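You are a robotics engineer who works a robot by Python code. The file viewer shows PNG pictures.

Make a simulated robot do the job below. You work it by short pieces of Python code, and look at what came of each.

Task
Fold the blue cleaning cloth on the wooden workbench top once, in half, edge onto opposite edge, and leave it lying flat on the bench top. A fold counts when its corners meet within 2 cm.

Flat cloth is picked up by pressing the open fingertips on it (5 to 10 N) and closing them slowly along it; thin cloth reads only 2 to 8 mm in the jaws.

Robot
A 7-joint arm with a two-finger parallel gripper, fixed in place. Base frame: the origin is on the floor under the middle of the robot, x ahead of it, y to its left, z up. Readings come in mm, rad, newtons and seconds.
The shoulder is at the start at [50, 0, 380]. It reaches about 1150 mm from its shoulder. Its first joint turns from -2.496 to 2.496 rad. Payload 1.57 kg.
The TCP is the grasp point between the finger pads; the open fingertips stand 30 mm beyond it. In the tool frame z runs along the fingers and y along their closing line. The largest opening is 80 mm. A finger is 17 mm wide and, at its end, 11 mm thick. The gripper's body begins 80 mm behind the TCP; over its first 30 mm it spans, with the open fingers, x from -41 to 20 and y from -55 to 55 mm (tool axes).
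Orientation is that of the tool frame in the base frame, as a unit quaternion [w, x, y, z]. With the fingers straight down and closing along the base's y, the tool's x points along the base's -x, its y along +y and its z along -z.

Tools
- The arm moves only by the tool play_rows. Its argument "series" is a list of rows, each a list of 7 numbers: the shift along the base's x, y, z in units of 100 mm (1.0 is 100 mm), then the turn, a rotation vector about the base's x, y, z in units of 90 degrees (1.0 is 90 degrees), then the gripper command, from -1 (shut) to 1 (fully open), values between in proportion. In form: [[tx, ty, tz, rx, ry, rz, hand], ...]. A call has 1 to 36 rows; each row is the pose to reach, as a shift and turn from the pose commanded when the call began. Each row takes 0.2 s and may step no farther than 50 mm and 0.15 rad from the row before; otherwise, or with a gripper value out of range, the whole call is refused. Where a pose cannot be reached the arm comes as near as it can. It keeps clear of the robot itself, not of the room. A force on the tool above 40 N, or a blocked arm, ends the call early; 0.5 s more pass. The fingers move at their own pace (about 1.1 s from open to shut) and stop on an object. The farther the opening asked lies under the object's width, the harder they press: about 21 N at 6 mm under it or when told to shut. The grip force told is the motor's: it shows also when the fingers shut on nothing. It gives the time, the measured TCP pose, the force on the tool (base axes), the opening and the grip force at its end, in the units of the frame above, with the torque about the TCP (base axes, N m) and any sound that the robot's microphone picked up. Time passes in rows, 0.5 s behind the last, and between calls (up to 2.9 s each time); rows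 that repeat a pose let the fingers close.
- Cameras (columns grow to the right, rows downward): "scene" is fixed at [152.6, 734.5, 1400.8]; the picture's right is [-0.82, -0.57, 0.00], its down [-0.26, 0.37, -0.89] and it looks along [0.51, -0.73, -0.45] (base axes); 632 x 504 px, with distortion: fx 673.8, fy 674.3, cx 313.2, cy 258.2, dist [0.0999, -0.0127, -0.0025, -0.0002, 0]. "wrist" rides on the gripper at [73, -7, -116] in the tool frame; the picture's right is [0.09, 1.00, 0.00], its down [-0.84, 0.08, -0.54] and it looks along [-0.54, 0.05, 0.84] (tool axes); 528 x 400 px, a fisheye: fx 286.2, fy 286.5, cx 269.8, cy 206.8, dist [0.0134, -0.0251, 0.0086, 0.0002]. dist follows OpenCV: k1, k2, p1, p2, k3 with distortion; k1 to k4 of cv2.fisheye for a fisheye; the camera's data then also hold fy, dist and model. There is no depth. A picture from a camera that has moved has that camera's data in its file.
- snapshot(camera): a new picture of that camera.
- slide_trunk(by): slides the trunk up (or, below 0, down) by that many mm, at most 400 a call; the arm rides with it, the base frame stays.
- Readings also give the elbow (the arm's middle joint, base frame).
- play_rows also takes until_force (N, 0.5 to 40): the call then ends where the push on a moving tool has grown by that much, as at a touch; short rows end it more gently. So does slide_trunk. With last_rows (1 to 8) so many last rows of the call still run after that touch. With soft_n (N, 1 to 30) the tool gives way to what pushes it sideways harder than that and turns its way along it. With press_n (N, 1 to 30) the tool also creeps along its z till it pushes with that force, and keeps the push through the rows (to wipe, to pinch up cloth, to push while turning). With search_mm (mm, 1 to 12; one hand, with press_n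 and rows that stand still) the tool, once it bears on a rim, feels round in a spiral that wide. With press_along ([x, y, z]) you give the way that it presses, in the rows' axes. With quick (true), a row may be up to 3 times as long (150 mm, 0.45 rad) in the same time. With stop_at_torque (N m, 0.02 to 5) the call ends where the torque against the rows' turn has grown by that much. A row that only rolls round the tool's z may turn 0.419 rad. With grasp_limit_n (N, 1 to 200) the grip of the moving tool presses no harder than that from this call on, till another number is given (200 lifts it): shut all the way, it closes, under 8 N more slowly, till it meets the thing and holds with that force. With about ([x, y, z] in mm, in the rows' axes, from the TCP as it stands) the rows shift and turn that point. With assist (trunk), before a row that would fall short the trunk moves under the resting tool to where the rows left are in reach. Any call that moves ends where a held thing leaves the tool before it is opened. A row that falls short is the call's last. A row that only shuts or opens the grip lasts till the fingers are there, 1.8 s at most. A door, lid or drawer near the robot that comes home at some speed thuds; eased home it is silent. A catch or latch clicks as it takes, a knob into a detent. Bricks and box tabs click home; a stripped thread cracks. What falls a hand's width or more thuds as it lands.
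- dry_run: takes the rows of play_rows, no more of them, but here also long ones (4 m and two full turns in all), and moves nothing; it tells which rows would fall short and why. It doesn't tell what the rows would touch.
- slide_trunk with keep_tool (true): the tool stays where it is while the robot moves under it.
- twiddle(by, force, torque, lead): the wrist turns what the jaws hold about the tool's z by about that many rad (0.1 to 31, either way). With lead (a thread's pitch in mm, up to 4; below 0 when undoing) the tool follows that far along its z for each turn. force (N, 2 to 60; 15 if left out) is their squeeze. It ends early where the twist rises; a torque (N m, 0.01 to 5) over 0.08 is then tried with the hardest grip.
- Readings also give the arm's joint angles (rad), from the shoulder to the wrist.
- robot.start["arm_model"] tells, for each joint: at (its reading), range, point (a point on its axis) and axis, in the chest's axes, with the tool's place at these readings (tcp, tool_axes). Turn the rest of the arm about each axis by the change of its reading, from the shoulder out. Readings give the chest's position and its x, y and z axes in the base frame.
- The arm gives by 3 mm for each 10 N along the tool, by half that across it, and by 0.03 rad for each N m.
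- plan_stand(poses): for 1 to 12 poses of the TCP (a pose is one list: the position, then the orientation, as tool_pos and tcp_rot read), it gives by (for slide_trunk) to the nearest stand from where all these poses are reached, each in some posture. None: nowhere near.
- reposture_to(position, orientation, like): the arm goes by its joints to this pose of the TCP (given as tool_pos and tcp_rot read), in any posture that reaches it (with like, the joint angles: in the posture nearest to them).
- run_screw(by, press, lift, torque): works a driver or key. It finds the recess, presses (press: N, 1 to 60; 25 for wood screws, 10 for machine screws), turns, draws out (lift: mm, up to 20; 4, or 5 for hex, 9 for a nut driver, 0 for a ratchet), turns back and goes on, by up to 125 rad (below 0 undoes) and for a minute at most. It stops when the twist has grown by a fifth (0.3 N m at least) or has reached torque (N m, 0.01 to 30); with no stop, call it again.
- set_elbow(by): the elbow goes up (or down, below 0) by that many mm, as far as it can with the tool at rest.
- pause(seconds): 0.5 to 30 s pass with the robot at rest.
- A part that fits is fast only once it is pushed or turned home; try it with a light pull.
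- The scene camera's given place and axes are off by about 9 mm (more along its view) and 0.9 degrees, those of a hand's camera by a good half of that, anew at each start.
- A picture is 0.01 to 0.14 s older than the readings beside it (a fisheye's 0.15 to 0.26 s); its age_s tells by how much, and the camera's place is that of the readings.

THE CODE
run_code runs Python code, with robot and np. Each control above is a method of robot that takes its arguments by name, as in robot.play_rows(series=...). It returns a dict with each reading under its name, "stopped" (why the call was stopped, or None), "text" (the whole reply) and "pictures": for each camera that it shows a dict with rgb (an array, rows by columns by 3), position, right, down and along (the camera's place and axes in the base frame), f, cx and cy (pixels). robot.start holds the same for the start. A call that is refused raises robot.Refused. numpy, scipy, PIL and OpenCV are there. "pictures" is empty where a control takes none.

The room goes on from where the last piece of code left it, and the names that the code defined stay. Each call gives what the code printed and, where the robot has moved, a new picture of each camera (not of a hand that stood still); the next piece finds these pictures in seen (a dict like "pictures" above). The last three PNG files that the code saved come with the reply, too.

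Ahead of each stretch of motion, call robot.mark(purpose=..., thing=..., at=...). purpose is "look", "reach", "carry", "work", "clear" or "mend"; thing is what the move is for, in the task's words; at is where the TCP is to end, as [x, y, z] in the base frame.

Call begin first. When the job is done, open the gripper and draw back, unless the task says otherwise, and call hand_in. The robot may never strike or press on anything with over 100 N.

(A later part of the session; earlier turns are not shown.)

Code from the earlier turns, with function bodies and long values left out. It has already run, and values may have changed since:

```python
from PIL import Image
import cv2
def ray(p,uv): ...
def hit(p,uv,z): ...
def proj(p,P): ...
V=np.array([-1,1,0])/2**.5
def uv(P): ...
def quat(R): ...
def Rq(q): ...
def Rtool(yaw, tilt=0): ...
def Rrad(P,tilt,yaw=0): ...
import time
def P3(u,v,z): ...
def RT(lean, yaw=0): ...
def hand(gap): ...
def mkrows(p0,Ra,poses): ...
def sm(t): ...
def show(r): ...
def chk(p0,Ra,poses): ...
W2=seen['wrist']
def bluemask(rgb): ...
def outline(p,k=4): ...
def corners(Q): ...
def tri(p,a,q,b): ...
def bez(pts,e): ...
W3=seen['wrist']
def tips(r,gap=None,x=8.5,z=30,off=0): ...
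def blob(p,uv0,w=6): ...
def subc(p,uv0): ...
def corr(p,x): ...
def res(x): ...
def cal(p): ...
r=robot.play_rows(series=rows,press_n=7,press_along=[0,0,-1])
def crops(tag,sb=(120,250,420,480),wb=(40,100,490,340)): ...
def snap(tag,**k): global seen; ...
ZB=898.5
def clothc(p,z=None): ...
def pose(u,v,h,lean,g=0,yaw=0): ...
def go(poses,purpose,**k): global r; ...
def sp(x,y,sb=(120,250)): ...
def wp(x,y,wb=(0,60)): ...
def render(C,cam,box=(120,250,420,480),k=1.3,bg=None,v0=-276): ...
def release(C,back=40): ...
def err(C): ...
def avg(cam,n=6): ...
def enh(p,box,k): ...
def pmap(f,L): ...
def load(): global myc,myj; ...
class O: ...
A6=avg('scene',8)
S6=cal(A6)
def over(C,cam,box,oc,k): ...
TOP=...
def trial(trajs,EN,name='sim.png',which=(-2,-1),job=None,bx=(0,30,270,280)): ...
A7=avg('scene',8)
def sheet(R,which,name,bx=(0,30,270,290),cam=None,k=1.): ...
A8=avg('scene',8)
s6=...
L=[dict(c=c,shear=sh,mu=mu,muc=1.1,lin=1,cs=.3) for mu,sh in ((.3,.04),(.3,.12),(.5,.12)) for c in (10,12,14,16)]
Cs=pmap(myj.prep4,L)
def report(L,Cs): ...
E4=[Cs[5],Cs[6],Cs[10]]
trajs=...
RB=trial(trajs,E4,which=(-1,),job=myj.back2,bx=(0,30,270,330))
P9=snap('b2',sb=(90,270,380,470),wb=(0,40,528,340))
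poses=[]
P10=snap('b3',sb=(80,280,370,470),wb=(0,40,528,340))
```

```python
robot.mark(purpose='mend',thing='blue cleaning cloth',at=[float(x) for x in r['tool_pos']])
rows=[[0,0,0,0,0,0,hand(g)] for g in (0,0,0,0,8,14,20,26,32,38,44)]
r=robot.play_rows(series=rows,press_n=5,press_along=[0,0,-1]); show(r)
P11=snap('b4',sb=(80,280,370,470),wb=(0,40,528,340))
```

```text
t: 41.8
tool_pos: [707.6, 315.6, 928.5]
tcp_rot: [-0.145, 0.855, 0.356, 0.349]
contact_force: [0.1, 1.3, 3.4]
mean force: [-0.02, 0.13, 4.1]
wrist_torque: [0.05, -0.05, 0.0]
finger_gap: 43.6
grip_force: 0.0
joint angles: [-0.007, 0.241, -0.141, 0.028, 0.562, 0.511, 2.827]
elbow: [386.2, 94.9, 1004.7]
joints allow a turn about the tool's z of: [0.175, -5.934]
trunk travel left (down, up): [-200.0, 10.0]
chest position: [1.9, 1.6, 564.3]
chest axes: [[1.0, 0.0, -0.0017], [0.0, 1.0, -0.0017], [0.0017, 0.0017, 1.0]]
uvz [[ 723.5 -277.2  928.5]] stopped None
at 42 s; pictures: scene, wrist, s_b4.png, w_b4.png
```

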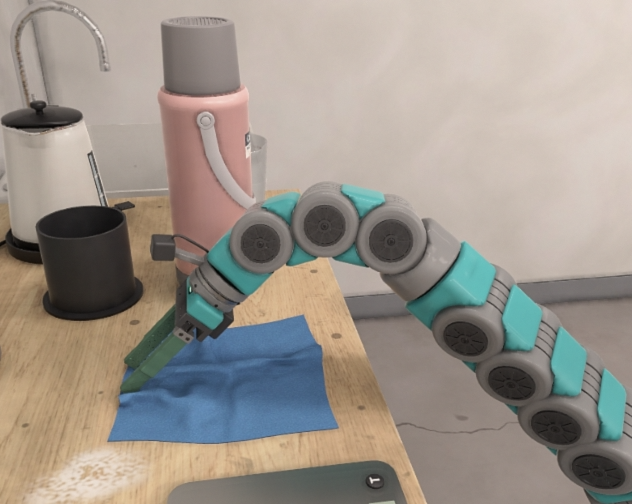

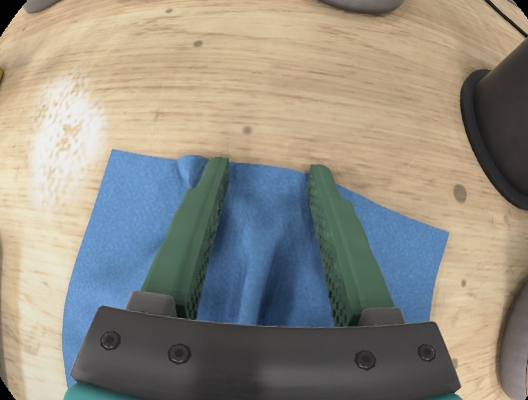

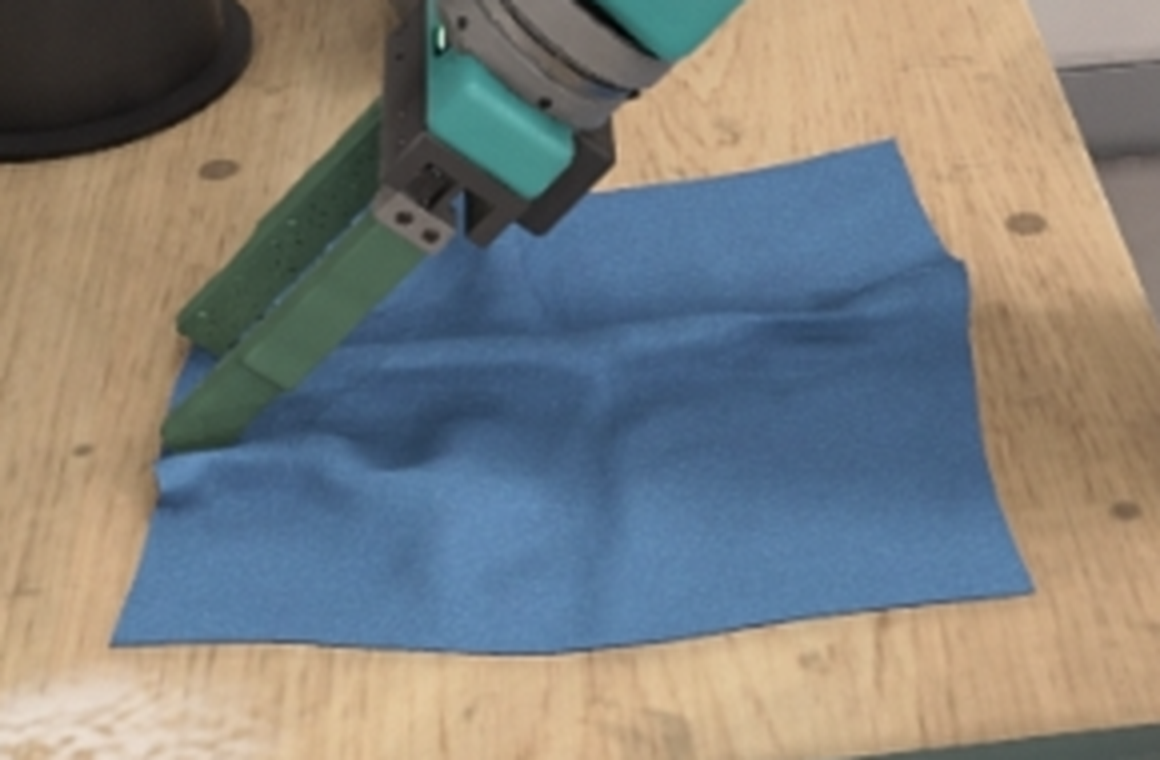

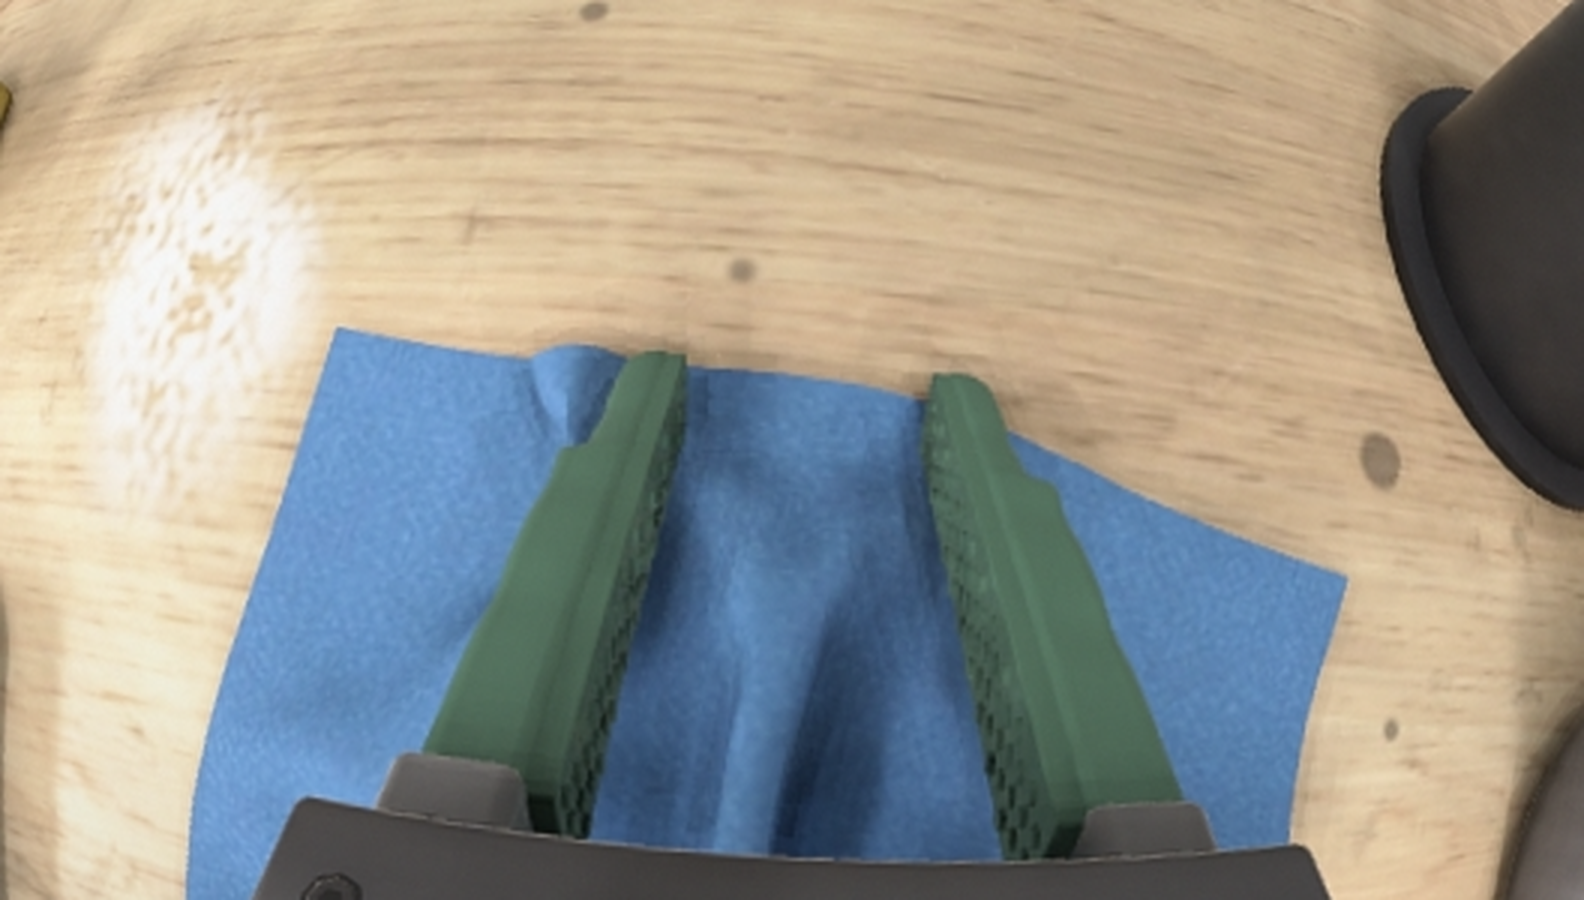

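```python
S11=cal(P11['scene']); W11=cal(P11['wrist']); sb=(80,280); wb=(0,40)
print('FL,NL,NR',uv(hit(S11,[sp(*a,sb) for a in [(110,646),(1036,591),(895,138)]],ZB+1.5))[:,:2].tolist())
print('FL,FR',uv(hit(W11,[wp(*a,wb) for a in [(337,326),(1348,578)]],ZB+1.5))[:,:2].tolist())
open('myj.py','a').write('''
def errS(C): c=C.cor(); return np.r_[c[1]-c[0],c[3]-c[2]]
def pullS(C,far,p):
    N=C.N; i=(C.I if far else N-1-C.I); j=C.J; sg=1 if far else -1
    P=lambda a,b:C.x[(i==a)&(j==b)][0]
    c=P(0,0); ei=(P(2,0)-c)/21; ej=(P(0,2)-c)/21; y0=p.get('y0',0); a=np.radians(y0); e2=np.array([-np.sin(a),np.cos(a),0]); e1=np.array([np.cos(a),np.sin(a),0])
    d=ei+ej; d/=np.linalg.norm(d); q=c+d*p.get('ins',24)
    gap=26; rel=C.x-q; k=np.nonzero((i<=5)&(j<=5)&(abs(rel@e1)<11)&(abs(rel@e2)<gap/2+5))[0]
    C.fix=k; x0=C.x[k].copy(); w=(x0-q)@e2
    def fn(t):
        f=1-0.88*t; wi=np.clip(w,-gap/2,gap/2); y=x0+((f-1)*wi)[:,None]*e2; y[:,2]+=(gap/2-abs(wi))*np.sqrt(1-f*f); return y,None
    C.run(.3,lambda t:fn(t**1.5)); L0=p['L0']
    R=RR(L0,y0); o=np.array([q[0],q[1],0])+R@[8.5,0,-8]; k=k[abs(w)<15]; C.fix=k; C.g6=np.r_[o,L0,y0,0]; C.loc=(C.x[k]-o)@R
    s=C.g6.copy(); h=p['h']; ts=np.linspace(1/12,1,12)
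    def path():
        n=P(0,N-1); tu=P(6,N-1)-n; tu/=np.linalg.norm(tu); tv=P(0,N-7)-n; tv/=np.linalg.norm(tv)
        e=n+tu*p['du']+tv*p['dv']; e[2]=p['he']
        return [np.r_[myc.bez([s[:3],s[:3]+[sg*p.get('su',0),p.get('sv',15),h*1.2],e+[0,-40,h*1.2],e],t),L0+(p['L']-L0)*min(1,1.5*t),y0+(p.get('y1',0)-y0)*t,p['ro']*t] for t in ts]
    move6(C,path()[:9],1.3); move6(C,path()[9:],.5); x=C.x.copy(); R=RR(*C.g6[3:])
    release6(C,d=p.get('out',(0,40,5)),gap=p.get('og',12)); return [x,C.x.copy()]
def pullsS(a):
    C,p=a; C=mk(C); xs=[C.x.copy()]; f=p['first']=='far'
    xs+=pullS(C,f,p['far' if f else 'near']); e1=errS(C); xs+=pullS(C,not f,p['near' if f else 'far'])
    return e1,errS(C),C.cor()[[0,2]].copy(),xs
''')
load()
ST=[RB[2][4],RB[7][4],RB[12][4]]
far=dict(L0=42,L=60,ro=-120,du=14,dv=26,he=22,h=60); near=dict(L0=45,L=88,ro=-150,du=14,dv=26,he=20,h=60,out=(-40,10,0))
tr={'far1':dict(first='far',far=far,near=near),'near1':dict(first='near',far=far,near=near)}
np.set_printoptions(precision=0,suppress=True)
RS=trial(tr,ST,name='x.png',which=(-1,),job=myj.pullsS); sheet(RS,(0,1,2,3,4),'simS.png',(0,40,270,310),k=.85)
```

```text
FL,NL,NR [[756.7972725509621, -172.99899538961364], [509.3884172977278, -153.72246790336962], [513.3518181859855, -396.2278704974046]]
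FL,FR [[757.7391834301263, -175.63146444040422], [718.8904524308472, -400.97513110244506]]
0 far1     [  20.  -48.   22.  146. -172.    0.] [ -4. -31.   3.   1. -49.   2.] [737. 489.] 10.0
0 near1    [-126. -189.    0.   -3.  -61.    7.] [ 11. -77.  10.  26. -17.   3.] [771. 519.] 27.0
1 far1     [  12.  -39.   24.  153. -169.   -0.] [-14. -25.   3.   2. -60.  -0.] [747. 507.] 13.0
1 near1    [-131. -172.   -0.    1.  -20.    7.] [ 11. -45.   0.  15. -15.   3.] [773. 521.] 12.0
2 far1     [  14.  -30.   21.  108. -212.    0.] [-15.   1.   3. -12. -26.   0.] [751. 499.] 12.0
2 near1    [-106. -192.    0.    1.   -9.    7.] [ 15. -24.   1.  13.  -2.   3.] [753. 503.] 13.0
106.18286633491516
at 42 s; pictures: x.png, simS.png
```

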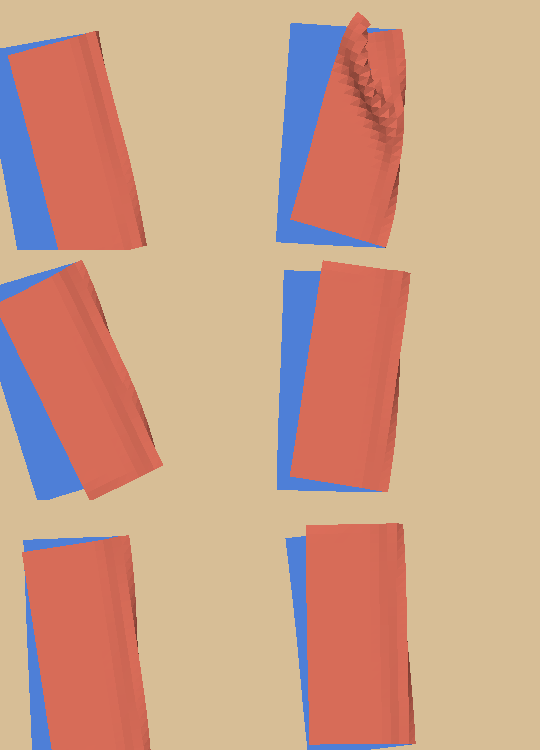

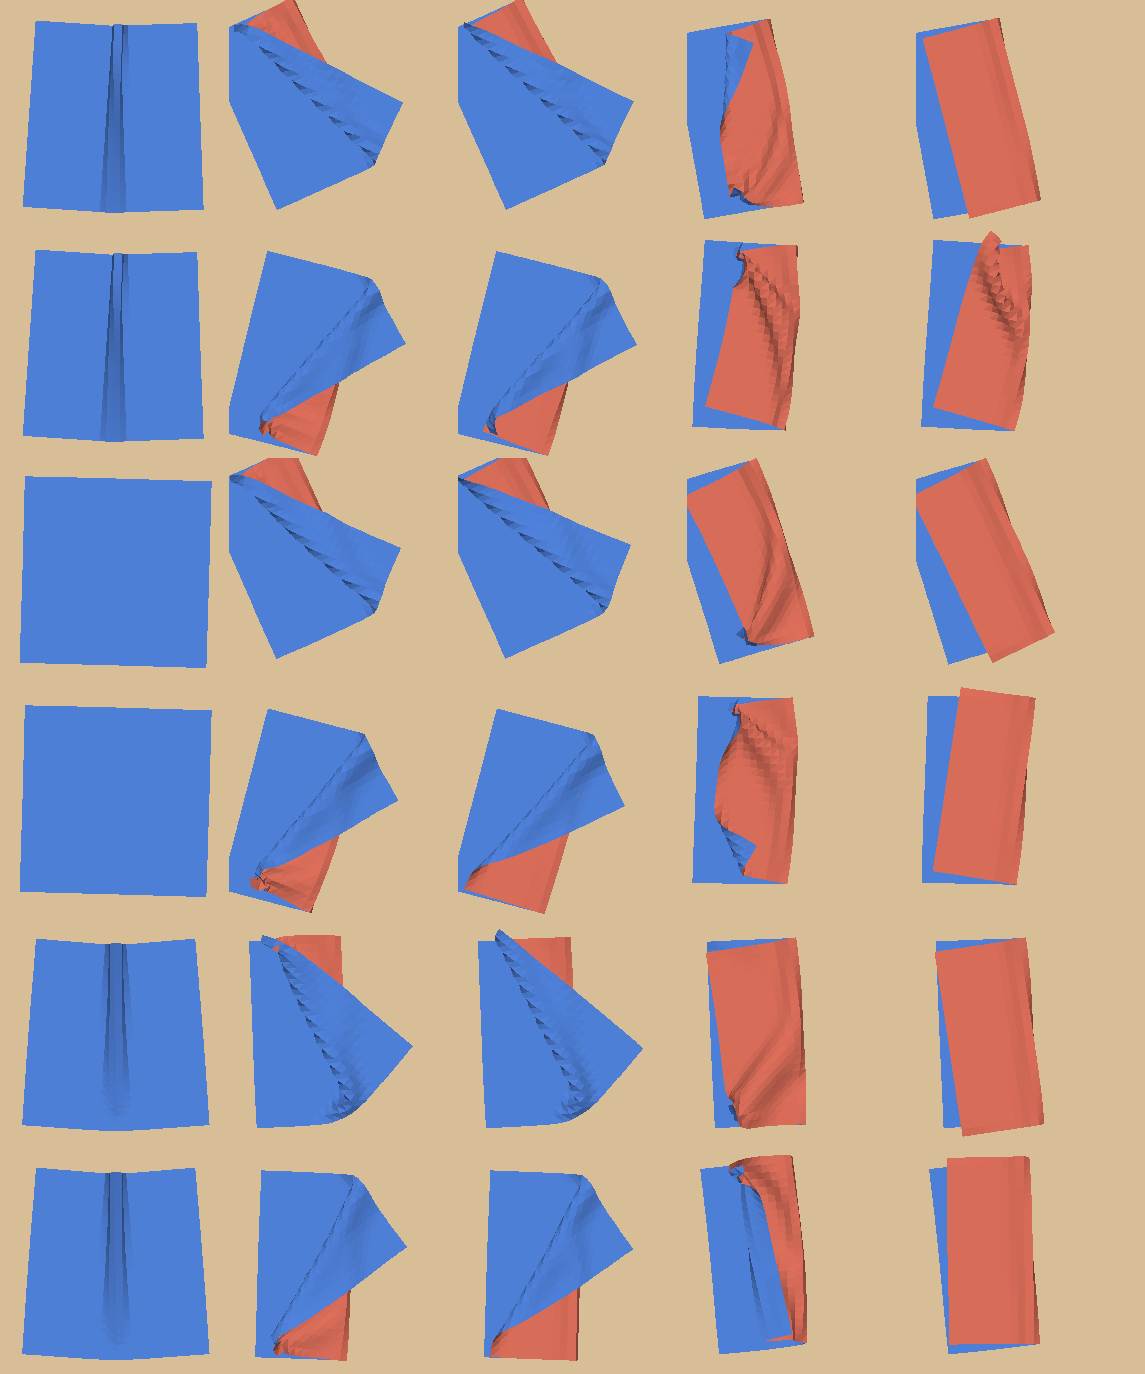

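```python
np.set_printoptions(precision=1,suppress=True)
robot.mark(purpose='mend',thing='blue cleaning cloth',at=[float(x) for x in np.array(r['tool_pos'])-V*16])
rows=[[float(x) for x in (-V*d/100)]+[0,0,0,hand(44)] for d in (3,7,11,14,16,16,16)]
r=robot.play_rows(series=rows,press_n=5,press_along=[0,0,-1]); show(r)
P12=snap('b5',sb=(80,280,370,470),wb=(0,40,528,340))
```

```text
t: 43.4
tool_pos: [719.2, 304.3, 928.8]
tcp_rot: [-0.145, 0.854, 0.356, 0.35]
contact_force: [-1.4, 0.2, 4.2]
mean force: [-0.47, 1.13, 3.73]
wrist_torque: [0.03, -0.09, 0.04]
finger_gap: 43.6
grip_force: 0.1
joint angles: [-0.009, 0.26, -0.127, 0.005, 0.545, 0.527, 2.827]
elbow: [402.6, 87.7, 994.0]
joints allow a turn about the tool's z of: [0.175, -5.934]
trunk travel left (down, up): [-200.0, 10.0]
chest position: [1.9, 1.6, 564.3]
chest axes: [[1.0, 0.0, -0.0017], [0.0, 1.0, -0.0016], [0.0017, 0.0016, 1.0]]
uvz [[ 723.7 -293.4  928.8]] stopped None
at 43 s; pictures: scene, wrist, s_b5.png, w_b5.png
```

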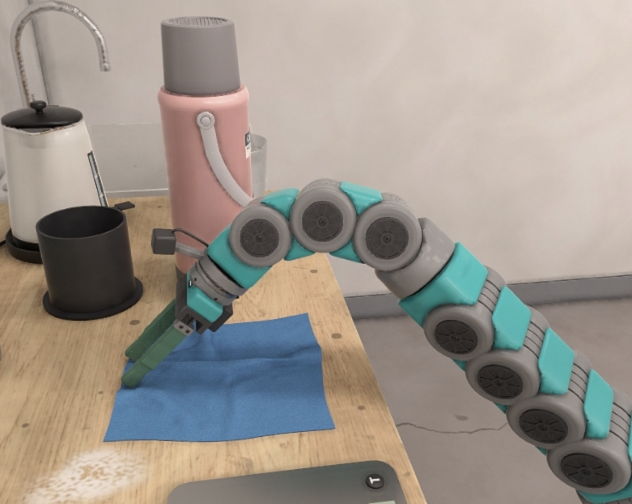

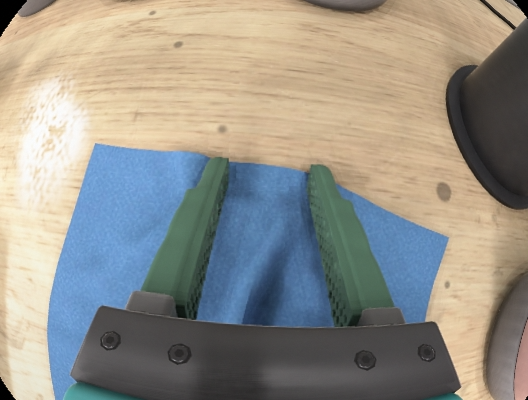

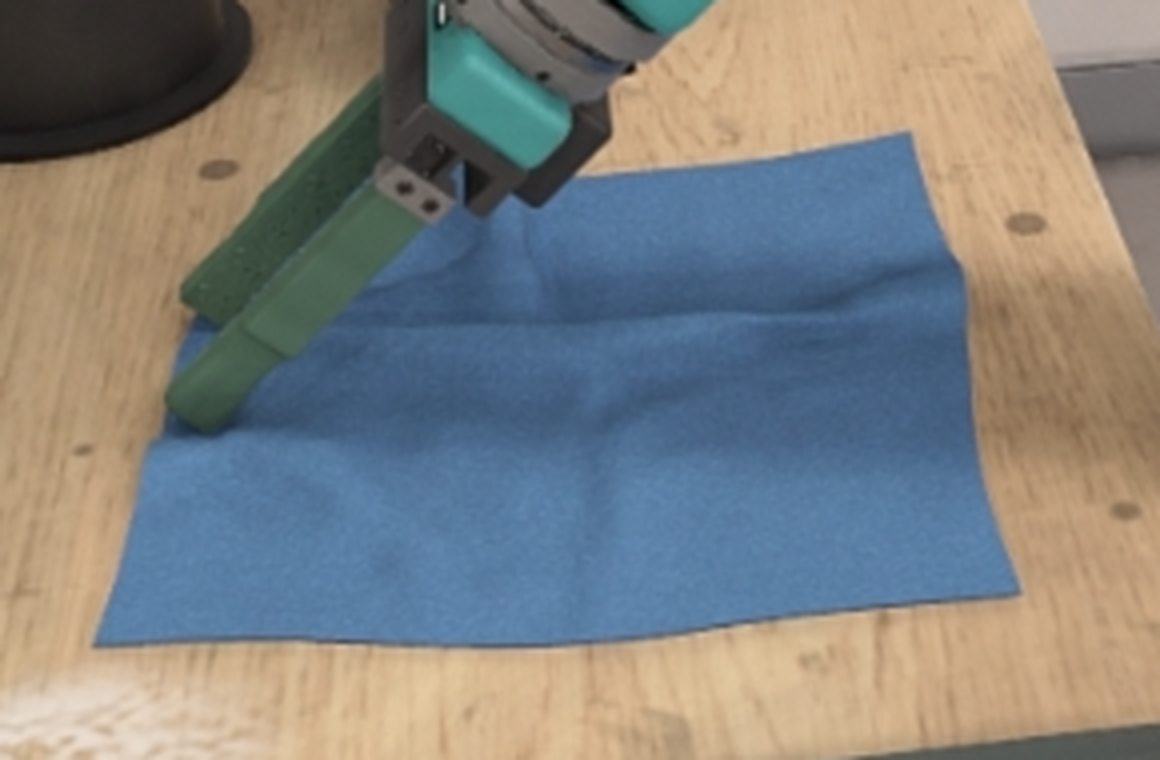

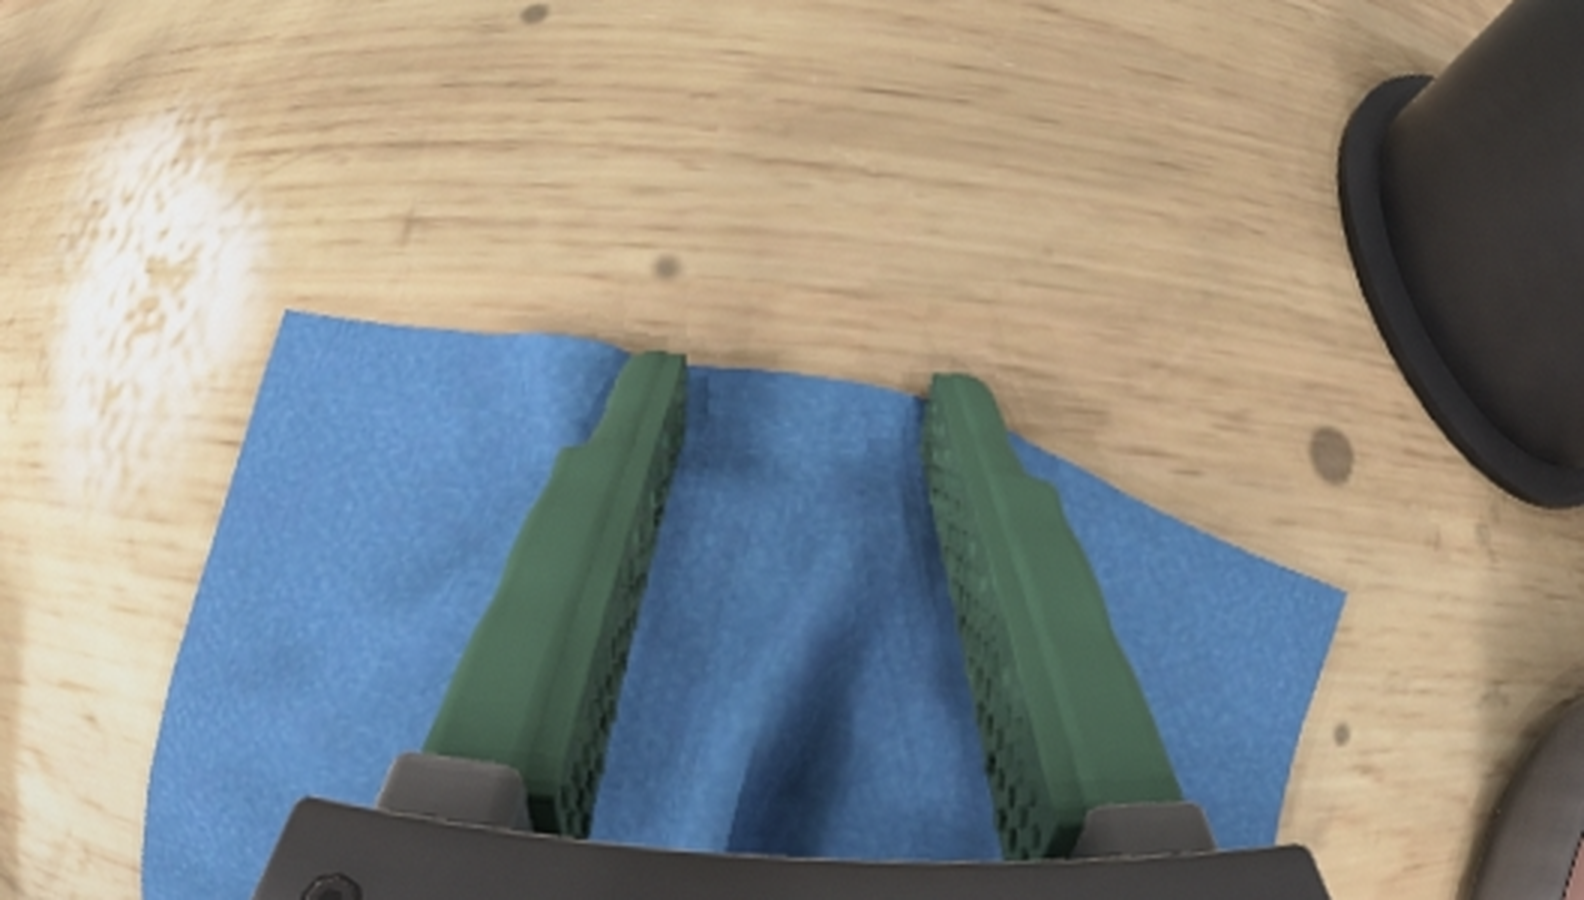

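```python
S12=cal(P12['scene']); W12=cal(P12['wrist'])
print('FL,NL,NR',uv(hit(S12,[sp(*a,sb) for a in [(94,647),(1022,595),(911,130)]],ZB+1.5))[:,:2].round(1).tolist())
print('FL,FR',uv(hit(W12,[wp(*a,wb) for a in [(286,309),(1347,594)]],ZB+1.5))[:,:2].round(1).tolist())
open('myc.py','w').write(s6.replace("s.dt=5e-4*min(1,h/10.5);","s.dt=5e-4*min(1.35,h/10.5);"))
open('myj.py','a').write('''
def flatS(k):
    C=myc.Cloth(**k); C.x[:,0]+=40; C.run(.05); return C.__dict__
def pullT(C,far,p):
    N=C.N; i=(C.I if far else N-1-C.I); j=C.J; h0=C.h
    ix=lambda a,b:np.nonzero((i==a)&(j==b))[0][0]
    c=C.x[ix(0,0)]; d=C.x[ix(2,2)]-c; y0=p.get('y0',0); a=np.radians(y0); e2=np.array([-np.sin(a),np.cos(a),0]); e1=np.array([np.cos(a),np.sin(a),0])
    d/=np.linalg.norm(d); q=c+d*p.get('ins',24)
    gap=26; rel=C.x-q; k=np.nonzero((i<=4)&(j<=4)&(abs(rel@e1)<h0*1.02)&(abs(rel@e2)<gap/2+5))[0]
    C.fix=k; x0=C.x[k].copy(); w=(x0-q)@e2
    def fn(t):
        f=1-0.88*t; wi=np.clip(w,-gap/2,gap/2); y=x0+((f-1)*wi)[:,None]*e2; y[:,2]+=(gap/2-abs(wi))*np.sqrt(1-f*f); return y,None
    C.run(.25,lambda t:fn(t**1.5)); L0=p['L0']
    R=RR(L0,y0); o=np.array([q[0],q[1],0])+R@[8.5,0,-8]; k=k[abs(w)<15]; C.fix=k; C.loc=(C.x[k]-o)@R
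    s=o.copy(); i0,i1,i2=ix(0,N-1),ix(5,N-1),ix(0,N-6); un=lambda v:v/np.linalg.norm(v); st={}
    def fn(t):
        t=.4*t+.6*t*t*(3-2*t)
        n=C.x[i0]*[1,1,0]; tu=un(C.x[i1]*[1,1,0]-n); tv=un(C.x[i2]*[1,1,0]-n); e=n+tu*p['du']+tv*p['dv']+[0,0,p['he']]
        st['e']=e if 'e' not in st else st['e']+0.05*(e-st['e']); e=st['e']
        if 'tu' not in st: st['tu']=tu; st['tv']=tv
        B=np.array([st['tu'],st['tv'],[0,0,1]])
        g=myc.bez([s,s+np.array(p['a'])@B,e+np.array(p['b'])@B,e],t)
        an=[L0+(p['L']-L0)*min(1,1.5*t),y0+(p.get('y1',0)-y0)*t,p['ro']*t]; R=RR(*an); C.g6=np.r_[g,an]
        return g+C.loc@R.T,myc.fbox(g,R)
    C.run(1.1,lambda t:fn(t*.5)); xm=C.x.copy(); C.run(1.1,lambda t:fn(.5+t*.5)); C.run(.15,lambda t:fn(1)); x=C.x.copy()
    release6(C,d=p.get('out',(0,40,5)),gap=p.get('og',12)); return [xm,x,C.x.copy()]
def errT(C):
    c=C.cor(); tu=c[0]-c[2]; tu/=np.linalg.norm(tu); B=np.array([tu,[-tu[1],tu[0],0],[0,0,1]]); return np.r_[B@(c[1]-c[0]),B@(c[3]-c[2])]
def pullsT(a):
    C,p=a; C=mk(C); f=p['first']=='far'
    xs=pullT(C,f,{**p['far' if f else 'near'],**p['p1']}); e1=errT(C); C1=copy.deepcopy(C.__dict__)
    if 'p2' in p: xs+=pullT(C,not f,{**p['near' if f else 'far'],**p['p2']})
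    return e1,errT(C),C.cor()[[0,2]].copy(),xs,C1
def secondT(a):
    C,p=a; C=mk(C); f=p['first']=='far'; e1=errT(C)
    xs=pullT(C,not f,{**p['near' if f else 'far'],**p['p2']})
    return e1,errT(C),C.cor()[[0,2]].copy(),xs,C.__dict__
''')
load()
LS=[dict(c=12,shear=.1,mu=.33,muc=1.0,lin=1,cs=.3,N=21),dict(c=14,shear=.12,mu=.35,muc=.7,lin=1,cs=.3,N=21)]
FS=pmap(myj.flatS,LS)
far=dict(L0=42,L=60,ro=-120,du=14,dv=22,he=22); near=dict(L0=45,L=88,ro=-150,du=14,dv=22,he=20,out=(-40,10,0))
base=dict(first='far',far=far,near=near)
# a,b: (inward along the moving edge, back toward the start side, up)
P1s={'low':dict(a=(0,-20,45),b=(0,40,45)),'mid':dict(a=(0,-20,110),b=(0,20,110)),'high':dict(a=(0,-20,170),b=(0,10,170)),
     'in':dict(a=(60,-20,110),b=(60,20,110)),'inlow':dict(a=(80,-20,50),b=(80,20,50)),'late':dict(a=(0,-60,40),b=(30,0,150)),'early':dict(a=(-20,10,150),b=(0,60,60)),'out':dict(a=(-40,0,100),b=(-30,20,100))}
np.set_printoptions(precision=0,suppress=True,linewidth=200)
def trial2(trajs,EN,job,name,which,bx=(-20,0,290,330),k=.55):
    jobs=[(C,p) for C in EN for p in trajs.values()]; t=time.time(); R=pmap(job,jobs); n=len(trajs); rows=[]
    for i in range(len(EN)):
        row=[]
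        for j,kk in enumerate(trajs):
            e1,e2,nc,xs=R[i*n+j][:4]; print(i,kk.ljust(8),e1,e2,nc[:,:2].ravel(),xs[-1][:,2].max().round())
            col=[]
            for w in which:
                o=O(); o.x=xs[w]; o.N=int(round(len(o.x)**.5)); col.append(render(o,TOP,bx,k=k))
            row.append(np.vstack(col))
        rows.append(np.hstack(row))
    Image.fromarray(np.vstack(rows)).save(name); print(time.time()-t); return R
R1=trial2({k:{**base,'p1':v} for k,v in P1s.items()},FS,myj.pullsT,'sim.png',(0,1,2))
```

```text
FL,NL,NR [[760.9, -173.3], [513.5, -152.7], [506.9, -400.8]]
FL,FR [[762.2, -176.5], [715.7, -415.9]]
0 low      [  -4.  -29.   17.   58. -190.    0.] [  -4.  -29.   17.   58. -190.    0.] [708. 258. 520.  90.] 23.0
0 mid      [   1.  -15.   21.   71. -186.   -0.] [   1.  -15.   21.   71. -186.   -0.] [734. 219. 522.  82.] 23.0
0 high     [  12.  -11.   12.   93. -196.   -0.] [  12.  -11.   12.   93. -196.   -0.] [751. 180. 539.  44.] 20.0
0 in       [   5.  -22.   23.   62. -180.   -0.] [   5.  -22.   23.   62. -180.   -0.] [768. 153. 518. 123.] 23.0
0 inlow    [-13. -28.   3. -10. -68.   1.] [-13. -28.   3. -10. -68.   1.] [810. 211. 567. 146.] 13.0
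0 late     [   1.  -13.   20.   83. -196.   -0.] [   1.  -13.   20.   83. -196.   -0.] [739. 197. 508.  99.] 22.0
0 early    [  -4.  -29.   16.   53. -186.    0.] [  -4.  -29.   16.   53. -186.    0.] [707. 246. 544.  54.] 22.0
0 out      [ -11.  -17.   11.   81. -204.    0.] [ -11.  -17.   11.   81. -204.    0.] [676. 252. 538.  40.] 22.0
1 low      [ -13.  -14.   15.   83. -206.   -0.] [ -13.  -14.   15.   83. -206.   -0.] [732. 230. 517. 100.] 25.0
1 mid      [  -1.  -11.   21.   94. -204.   -0.] [  -1.  -11.   21.   94. -204.   -0.] [737. 190. 512.  77.] 25.0
1 high     [  13.  -11.   15.   99. -200.    0.] [  13.  -11.   15.   99. -200.    0.] [752. 173. 535.  45.] 20.0
1 in       [   3.  -18.   23.   88. -204.   -0.] [   3.  -18.   23.   88. -204.   -0.] [764. 136. 513. 124.] 25.0
1 inlow    [  8. -23.   3.   9.  -6.   3.] [  8. -23.   3.   9.  -6.   3.] [776. 149. 525. 126.] 12.0
1 late     [  -0.  -13.   23.   97. -206.    0.] [  -0.  -13.   23.   97. -206.    0.] [748. 166. 504. 104.] 23.0
1 early    [   0.  -12.   20.   82. -193.    0.] [   0.  -12.   20.   82. -193.    0.] [757. 187. 536.  66.] 25.0
1 out      [  -1.  -10.   20.   90. -201.    0.] [  -1.  -10.   20.   90. -201.    0.] [720. 211. 530.  46.] 25.0
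94.11367082595825
at 43 s; pictures: sim.png
```

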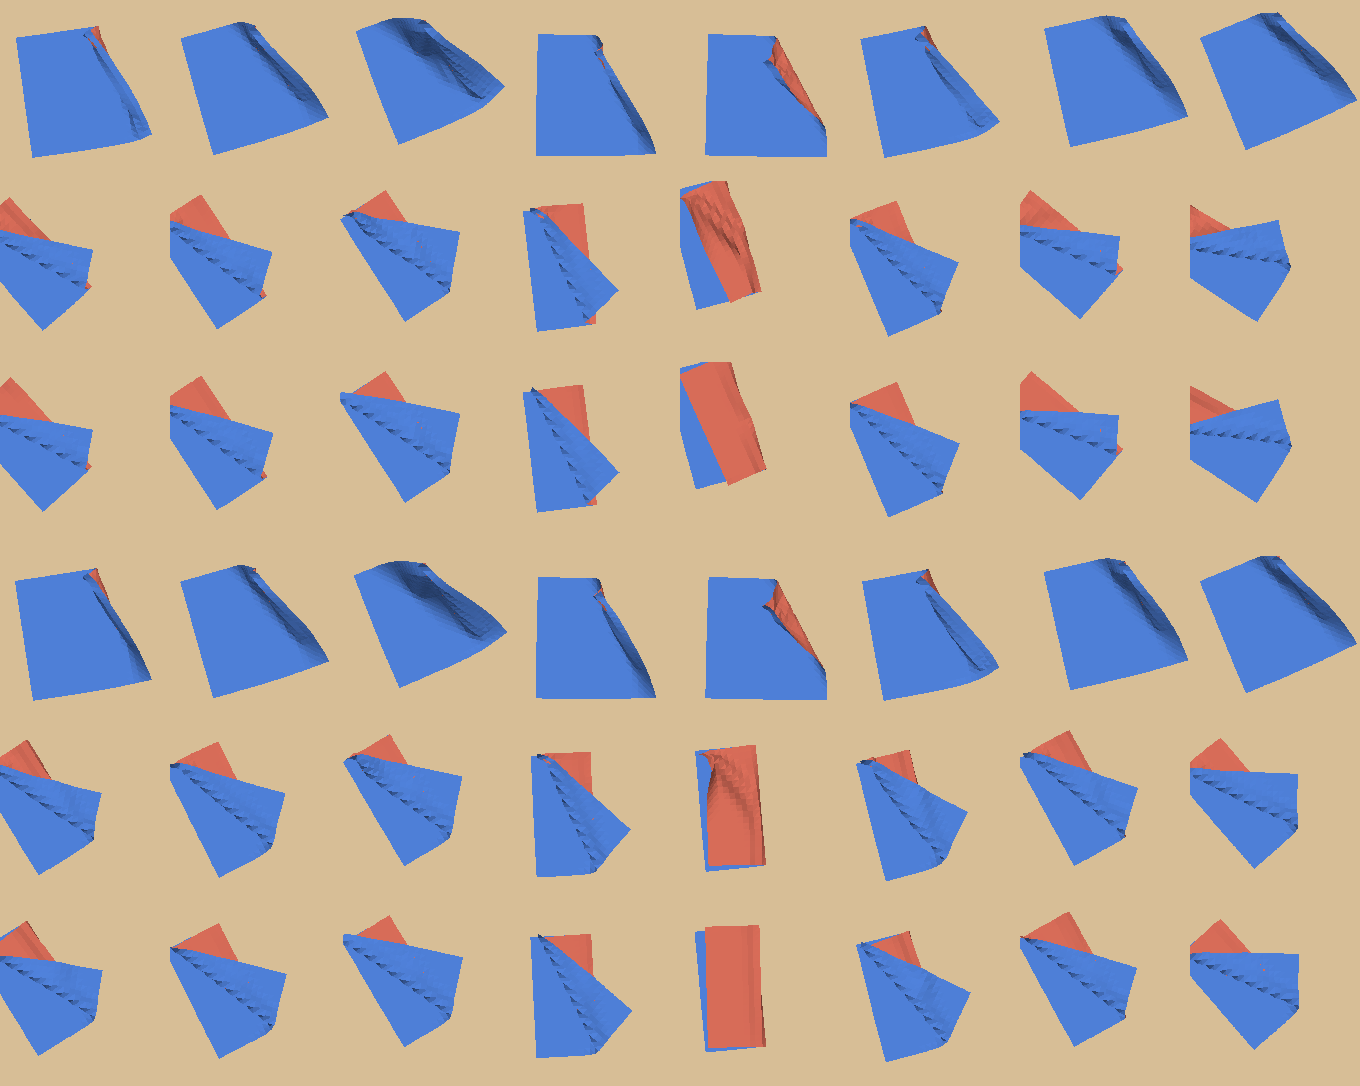

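```python
s7=s6.replace("s.dt=5e-4*min(1,h/10.5);","s.dt=5e-4*min(1.35,h/10.5); s.ky=ky; s.kf=kf; s.A3=sp.vstack([A,B,C*2**.5]).tocsr(); s.A3T=s.A3.T.tocsr(); s.Av=abs(s.A3); s.mf=np.zeros(s.A3.shape[0]); s.k0=s.mf.copy();").replace("def __init__(s,cs=1.,","def __init__(s,ky=0.,kf=1.,cs=1.,")
s7=s7.replace("            if s.lin:\n","""            if s.ky:
                if it%5==0:
                    n3=s.Av@s.normals(); n3/=np.sqrt(np.einsum('ij,ij->i',n3,n3))[:,None]+1e-9
                k3=np.einsum('ij,ij->i',s.A3@x,n3); y=s.ky*s.h**2; s.mf=np.clip(s.mf+s.kf*(k3-s.k0),-y,y); s.k0=k3; f-=s.A3T@(n3*(s.kb*s.mf)[:,None])
            if s.lin:
""")
open('myc.py','w').write(s7)
open('myj.py','a').write('''
def prep5(k):
    C=mk(prep4(k)); C.x5=C.x.copy()
    myc.move(C,[myc.bez([(609.6,26.7,48),(615,66,50),(665,64,49),(704,47.7,48)],e) for e in np.linspace(.08,1,12)],1.2); myc.move(C,[C.g],.2); C.x6=C.x.copy()
    myc.move(C,[(725,36,46),(738,14,44)],.5); C.x7=C.x.copy(); C.fix=None; C.box=None; C.run(.4); return C.__dict__
''')
load()
L=[dict(c=c,shear=sh,mu=.35,muc=mc,lin=1,cs=.3,ky=ky,kf=2.) for c,sh,mc,ky in ((11,.12,.8,.04),(13,.12,.8,.02),(13,.2,.6,.04),(10,.2,.8,.08),(12,.3,1.,.03),(15,.15,.8,.015))]
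t=time.time(); Cs=pmap(myj.prep5,L); print(time.time()-t)
obsS=[(A6,'x3'),(A7,'x4'),(A8,'x5'),(P9['scene'],'x6'),(P10['scene'],'x7')]
def cmp(L,Cs):
    bx=(100,275,380,450); k=1.0
    rows=[np.hstack([cv2.resize(p['rgb'][bx[1]:bx[3],bx[0]:bx[2]],None,fx=k,fy=k) for p,_ in obsS])]
    for kk,C in zip(L,Cs):
        C=myj.mk(C); print(list(kk.values()),C.c2[0],C.c3[[0,1]].ravel(),C.c4.ravel()[:7],C.c5.ravel()[:7]); row=[]
        for p,n in obsS:
            o=O(); o.N=C.N; o.x=getattr(C,n); row.append(render(o,S6,bx,k=k))
        rows.append(np.hstack(row))
    Image.fromarray(np.vstack(rows)).save('cmp.png')
cmp(L,Cs)
```

```text
175.52966499328613
[11, 0.12, 0.35, 0.8, 1, 0.3, 0.04, 2.0] [730.  71.   0.] [637. -16.  25. 646.  14.  27.] [616.   1.   0. 603. -55.  22. 484.] [666.  67.  -0. 684. -47.  17. 484.]
[13, 0.12, 0.35, 0.8, 1, 0.3, 0.02, 2.0] [731.  72.   1.] [642. -12.  25. 652.   9.  27.] [614.   2.   4. 607. -20.  -0. 479.] [680.  20.   0. 660. -65.   0. 489.]
[13, 0.2, 0.35, 0.6, 1, 0.3, 0.04, 2.0] [731.  73.   1.] [648. -10.  26. 657.   7.  29.] [612.  34.  10. 609. -24.   0. 478.] [652.  97.   0. 654. -94.   0. 477.]
[10, 0.2, 0.35, 0.8, 1, 0.3, 0.08, 2.0] [731.  71.   1.] [635. -16.  25. 640.  15.  27.] [613.  16.   5. 612. -40.  16. 483.] [676.  50.   0. 682. -56.  21. 495.]
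[12, 0.3, 0.35, 1.0, 1, 0.3, 0.03, 2.0] [731.  71.   2.] [657. -10.  29. 645.  13.  26.] [613.  32.   2. 610. -29.   4. 484.] [675.  62.  -0. 673. -69.   0. 511.]
[15, 0.15, 0.35, 0.8, 1, 0.3, 0.015, 2.0] [731.  74.   3.] [649.  -9.  26. 658.   5.  29.] [617.   9.  16. 605. -30.   0. 477.] [677.  45.   0. 656. -74.   1. 478.]
at 43 s; pictures: cmp.png
```

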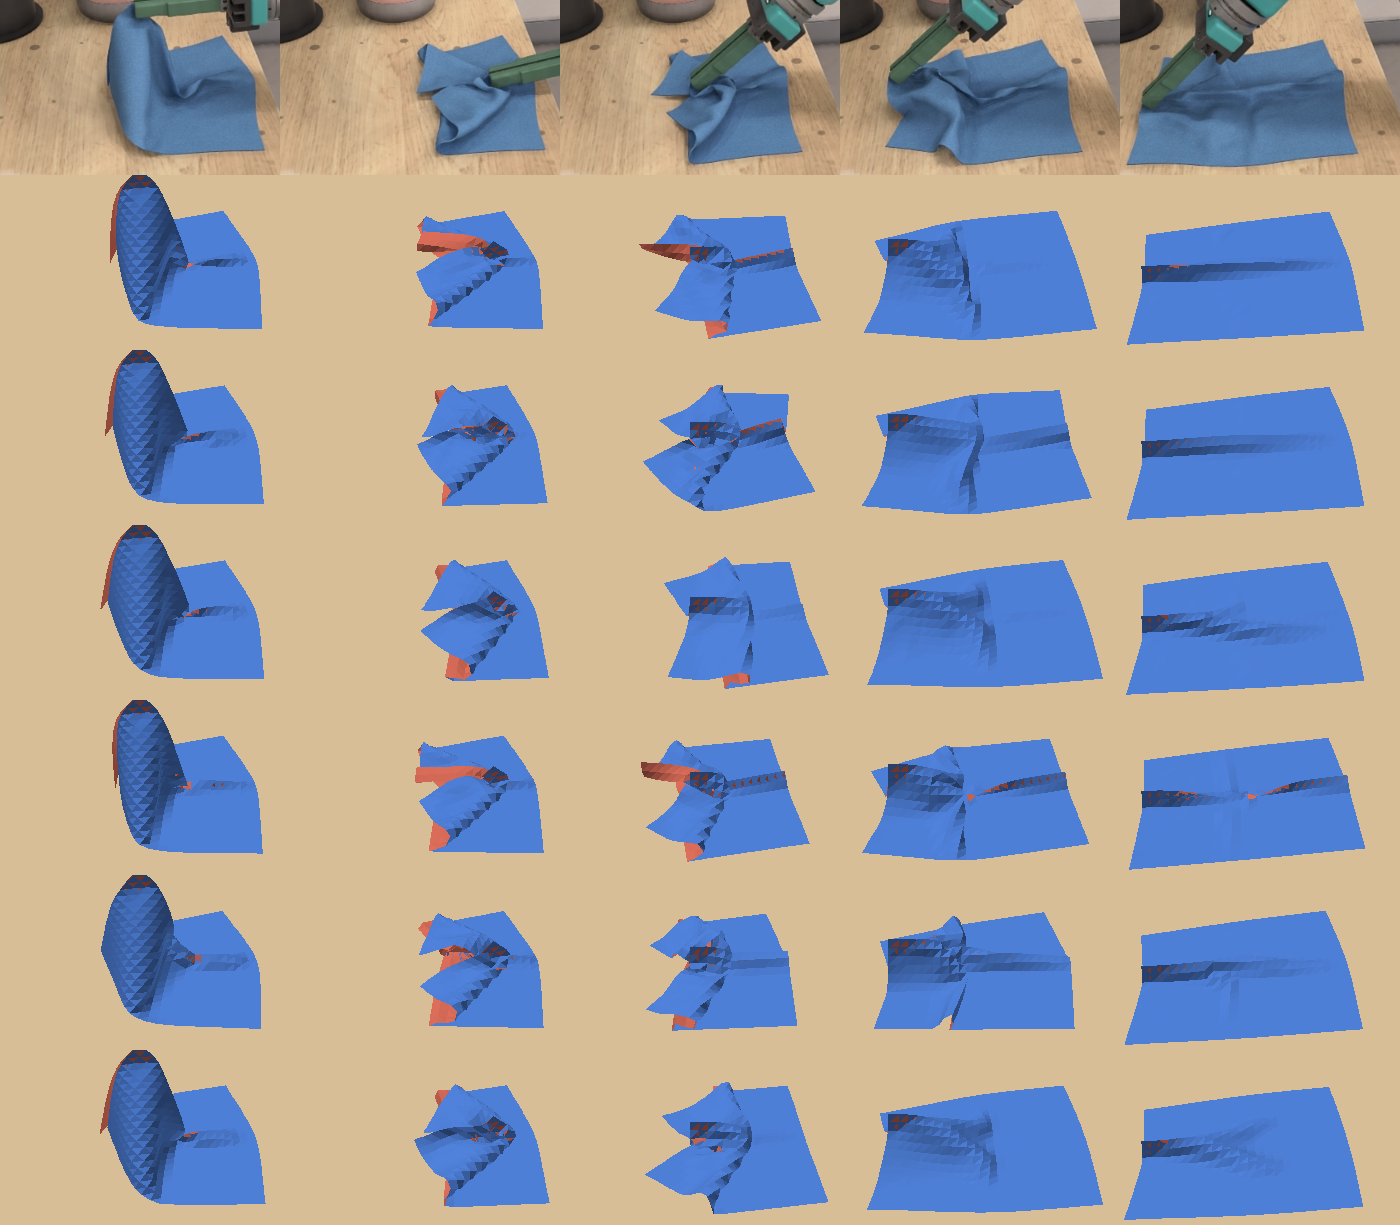

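```python
s8=s7.replace("dl=(l[-2*nq:-nq]-l[-nq:])*(s.ks/2);","g_=l[-2*nq:-nq]-l[-nq:]; s.ms=np.clip(s.ms+2*(g_-s.g0),-s.sy*s.h*1.41,s.sy*s.h*1.41); s.g0=g_; dl=(g_+s.ms)*(s.ks/2);").replace("def __init__(s,ky=0.,","def __init__(s,sy=0.,ky=0.,").replace("s.ky=ky;","s.ky=ky; s.sy=sy; s.ms=0.; s.g0=0.;")
open('myc.py','w').write(s8); load()
LS=[dict(c=10,shear=.1,mu=.35,muc=.8,lin=1,cs=.3,ky=.08,kf=2.,sy=.06,N=21),dict(c=12,shear=.15,mu=.33,muc=1.0,lin=1,cs=.3,ky=.035,kf=2.,sy=.03,N=21)]
FS=pmap(myj.flatS,LS)
near=dict(L0=45,L=88,ro=-150,du=16,dv=22,he=18,out=(-40,10,0)); base=dict(first='near',far=far,near=near)
P1s={f'i{i}h{h}':dict(a=(i,-20,h),b=(i,20,h)) for i,h in ((40,110),(60,140),(70,110),(100,110),(60,75),(90,75),(60,40),(100,40))}
R1=trial2({k:{**base,'p1':v} for k,v in P1s.items()},FS,myj.pullsT,'sim.png',(0,1,2))
```

```text
0 i40h110  [ -6. -77.   3.   8.  -3.   4.] [ -6. -77.   3.   8.  -3.   4.] [743. 117. 509. 211.] 25.0
0 i60h140  [ -5. -72.   3.   8.  -0.   4.] [ -5. -72.   3.   8.  -0.   4.] [749. 118. 501. 167.] 27.0
0 i70h110  [  1. -74.   3.  12.  -3.   4.] [  1. -74.   3.  12.  -3.   4.] [733. 133. 482. 151.] 25.0
0 i100h110 [ 10. -61.   3.  16.  -4.   6.] [ 10. -61.   3.  16.  -4.   6.] [727. 138. 475. 140.] 22.0
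0 i60h75   [  2. -76.   3.  12.  -7.   5.] [  2. -76.   3.  12.  -7.   5.] [734. 132. 484. 169.] 25.0
0 i90h75   [ 12. -57.   2.  17. -12.   3.] [ 12. -57.   2.  17. -12.   3.] [722. 140. 470. 158.] 20.0
0 i60h40   [  9. -67.   2.  15. -13.   3.] [  9. -67.   2.  15. -13.   3.] [723. 139. 476. 190.] 23.0
0 i100h40  [ 13. -52.   1.  17. -14.   3.] [ 13. -52.   1.  17. -14.   3.] [720. 141. 469. 164.] 16.0
1 i40h110  [  2. -90.   3.  16. -12.   3.] [  2. -90.   3.  16. -12.   3.] [719. 149. 511. 292.] 29.0
1 i60h140  [  1. -85.   3.  18.  -3.   3.] [  1. -85.   3.  18.  -3.   3.] [715. 152. 475. 227.] 30.0
1 i70h110  [  9. -85.   3.  22. -10.   3.] [  9. -85.   3.  22. -10.   3.] [701. 158. 452. 198.] 27.0
1 i100h110 [ 15. -71.   2.  24.  -9.   6.] [ 15. -71.   2.  24.  -9.   6.] [693. 160. 441. 166.] 20.0
1 i60h75   [ 15. -83.   1.  23. -22.   3.] [ 15. -83.   1.  23. -22.   3.] [700. 164. 463. 251.] 22.0
1 i90h75   [ 16. -71.   1.  23. -17.   6.] [ 16. -71.   1.  23. -17.   6.] [694. 162. 445. 200.] 13.0
1 i60h40   [ 16. -88.   0.  25. -26.   3.] [ 16. -88.   0.  25. -26.   3.] [694. 171. 468. 283.] 20.0
1 i100h40  [ 16. -74.   0.  24. -19.   6.] [ 16. -74.   0.  24. -19.   6.] [687. 168. 438. 204.] 13.0
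118.919762134552
at 43 s; pictures: sim.png
```

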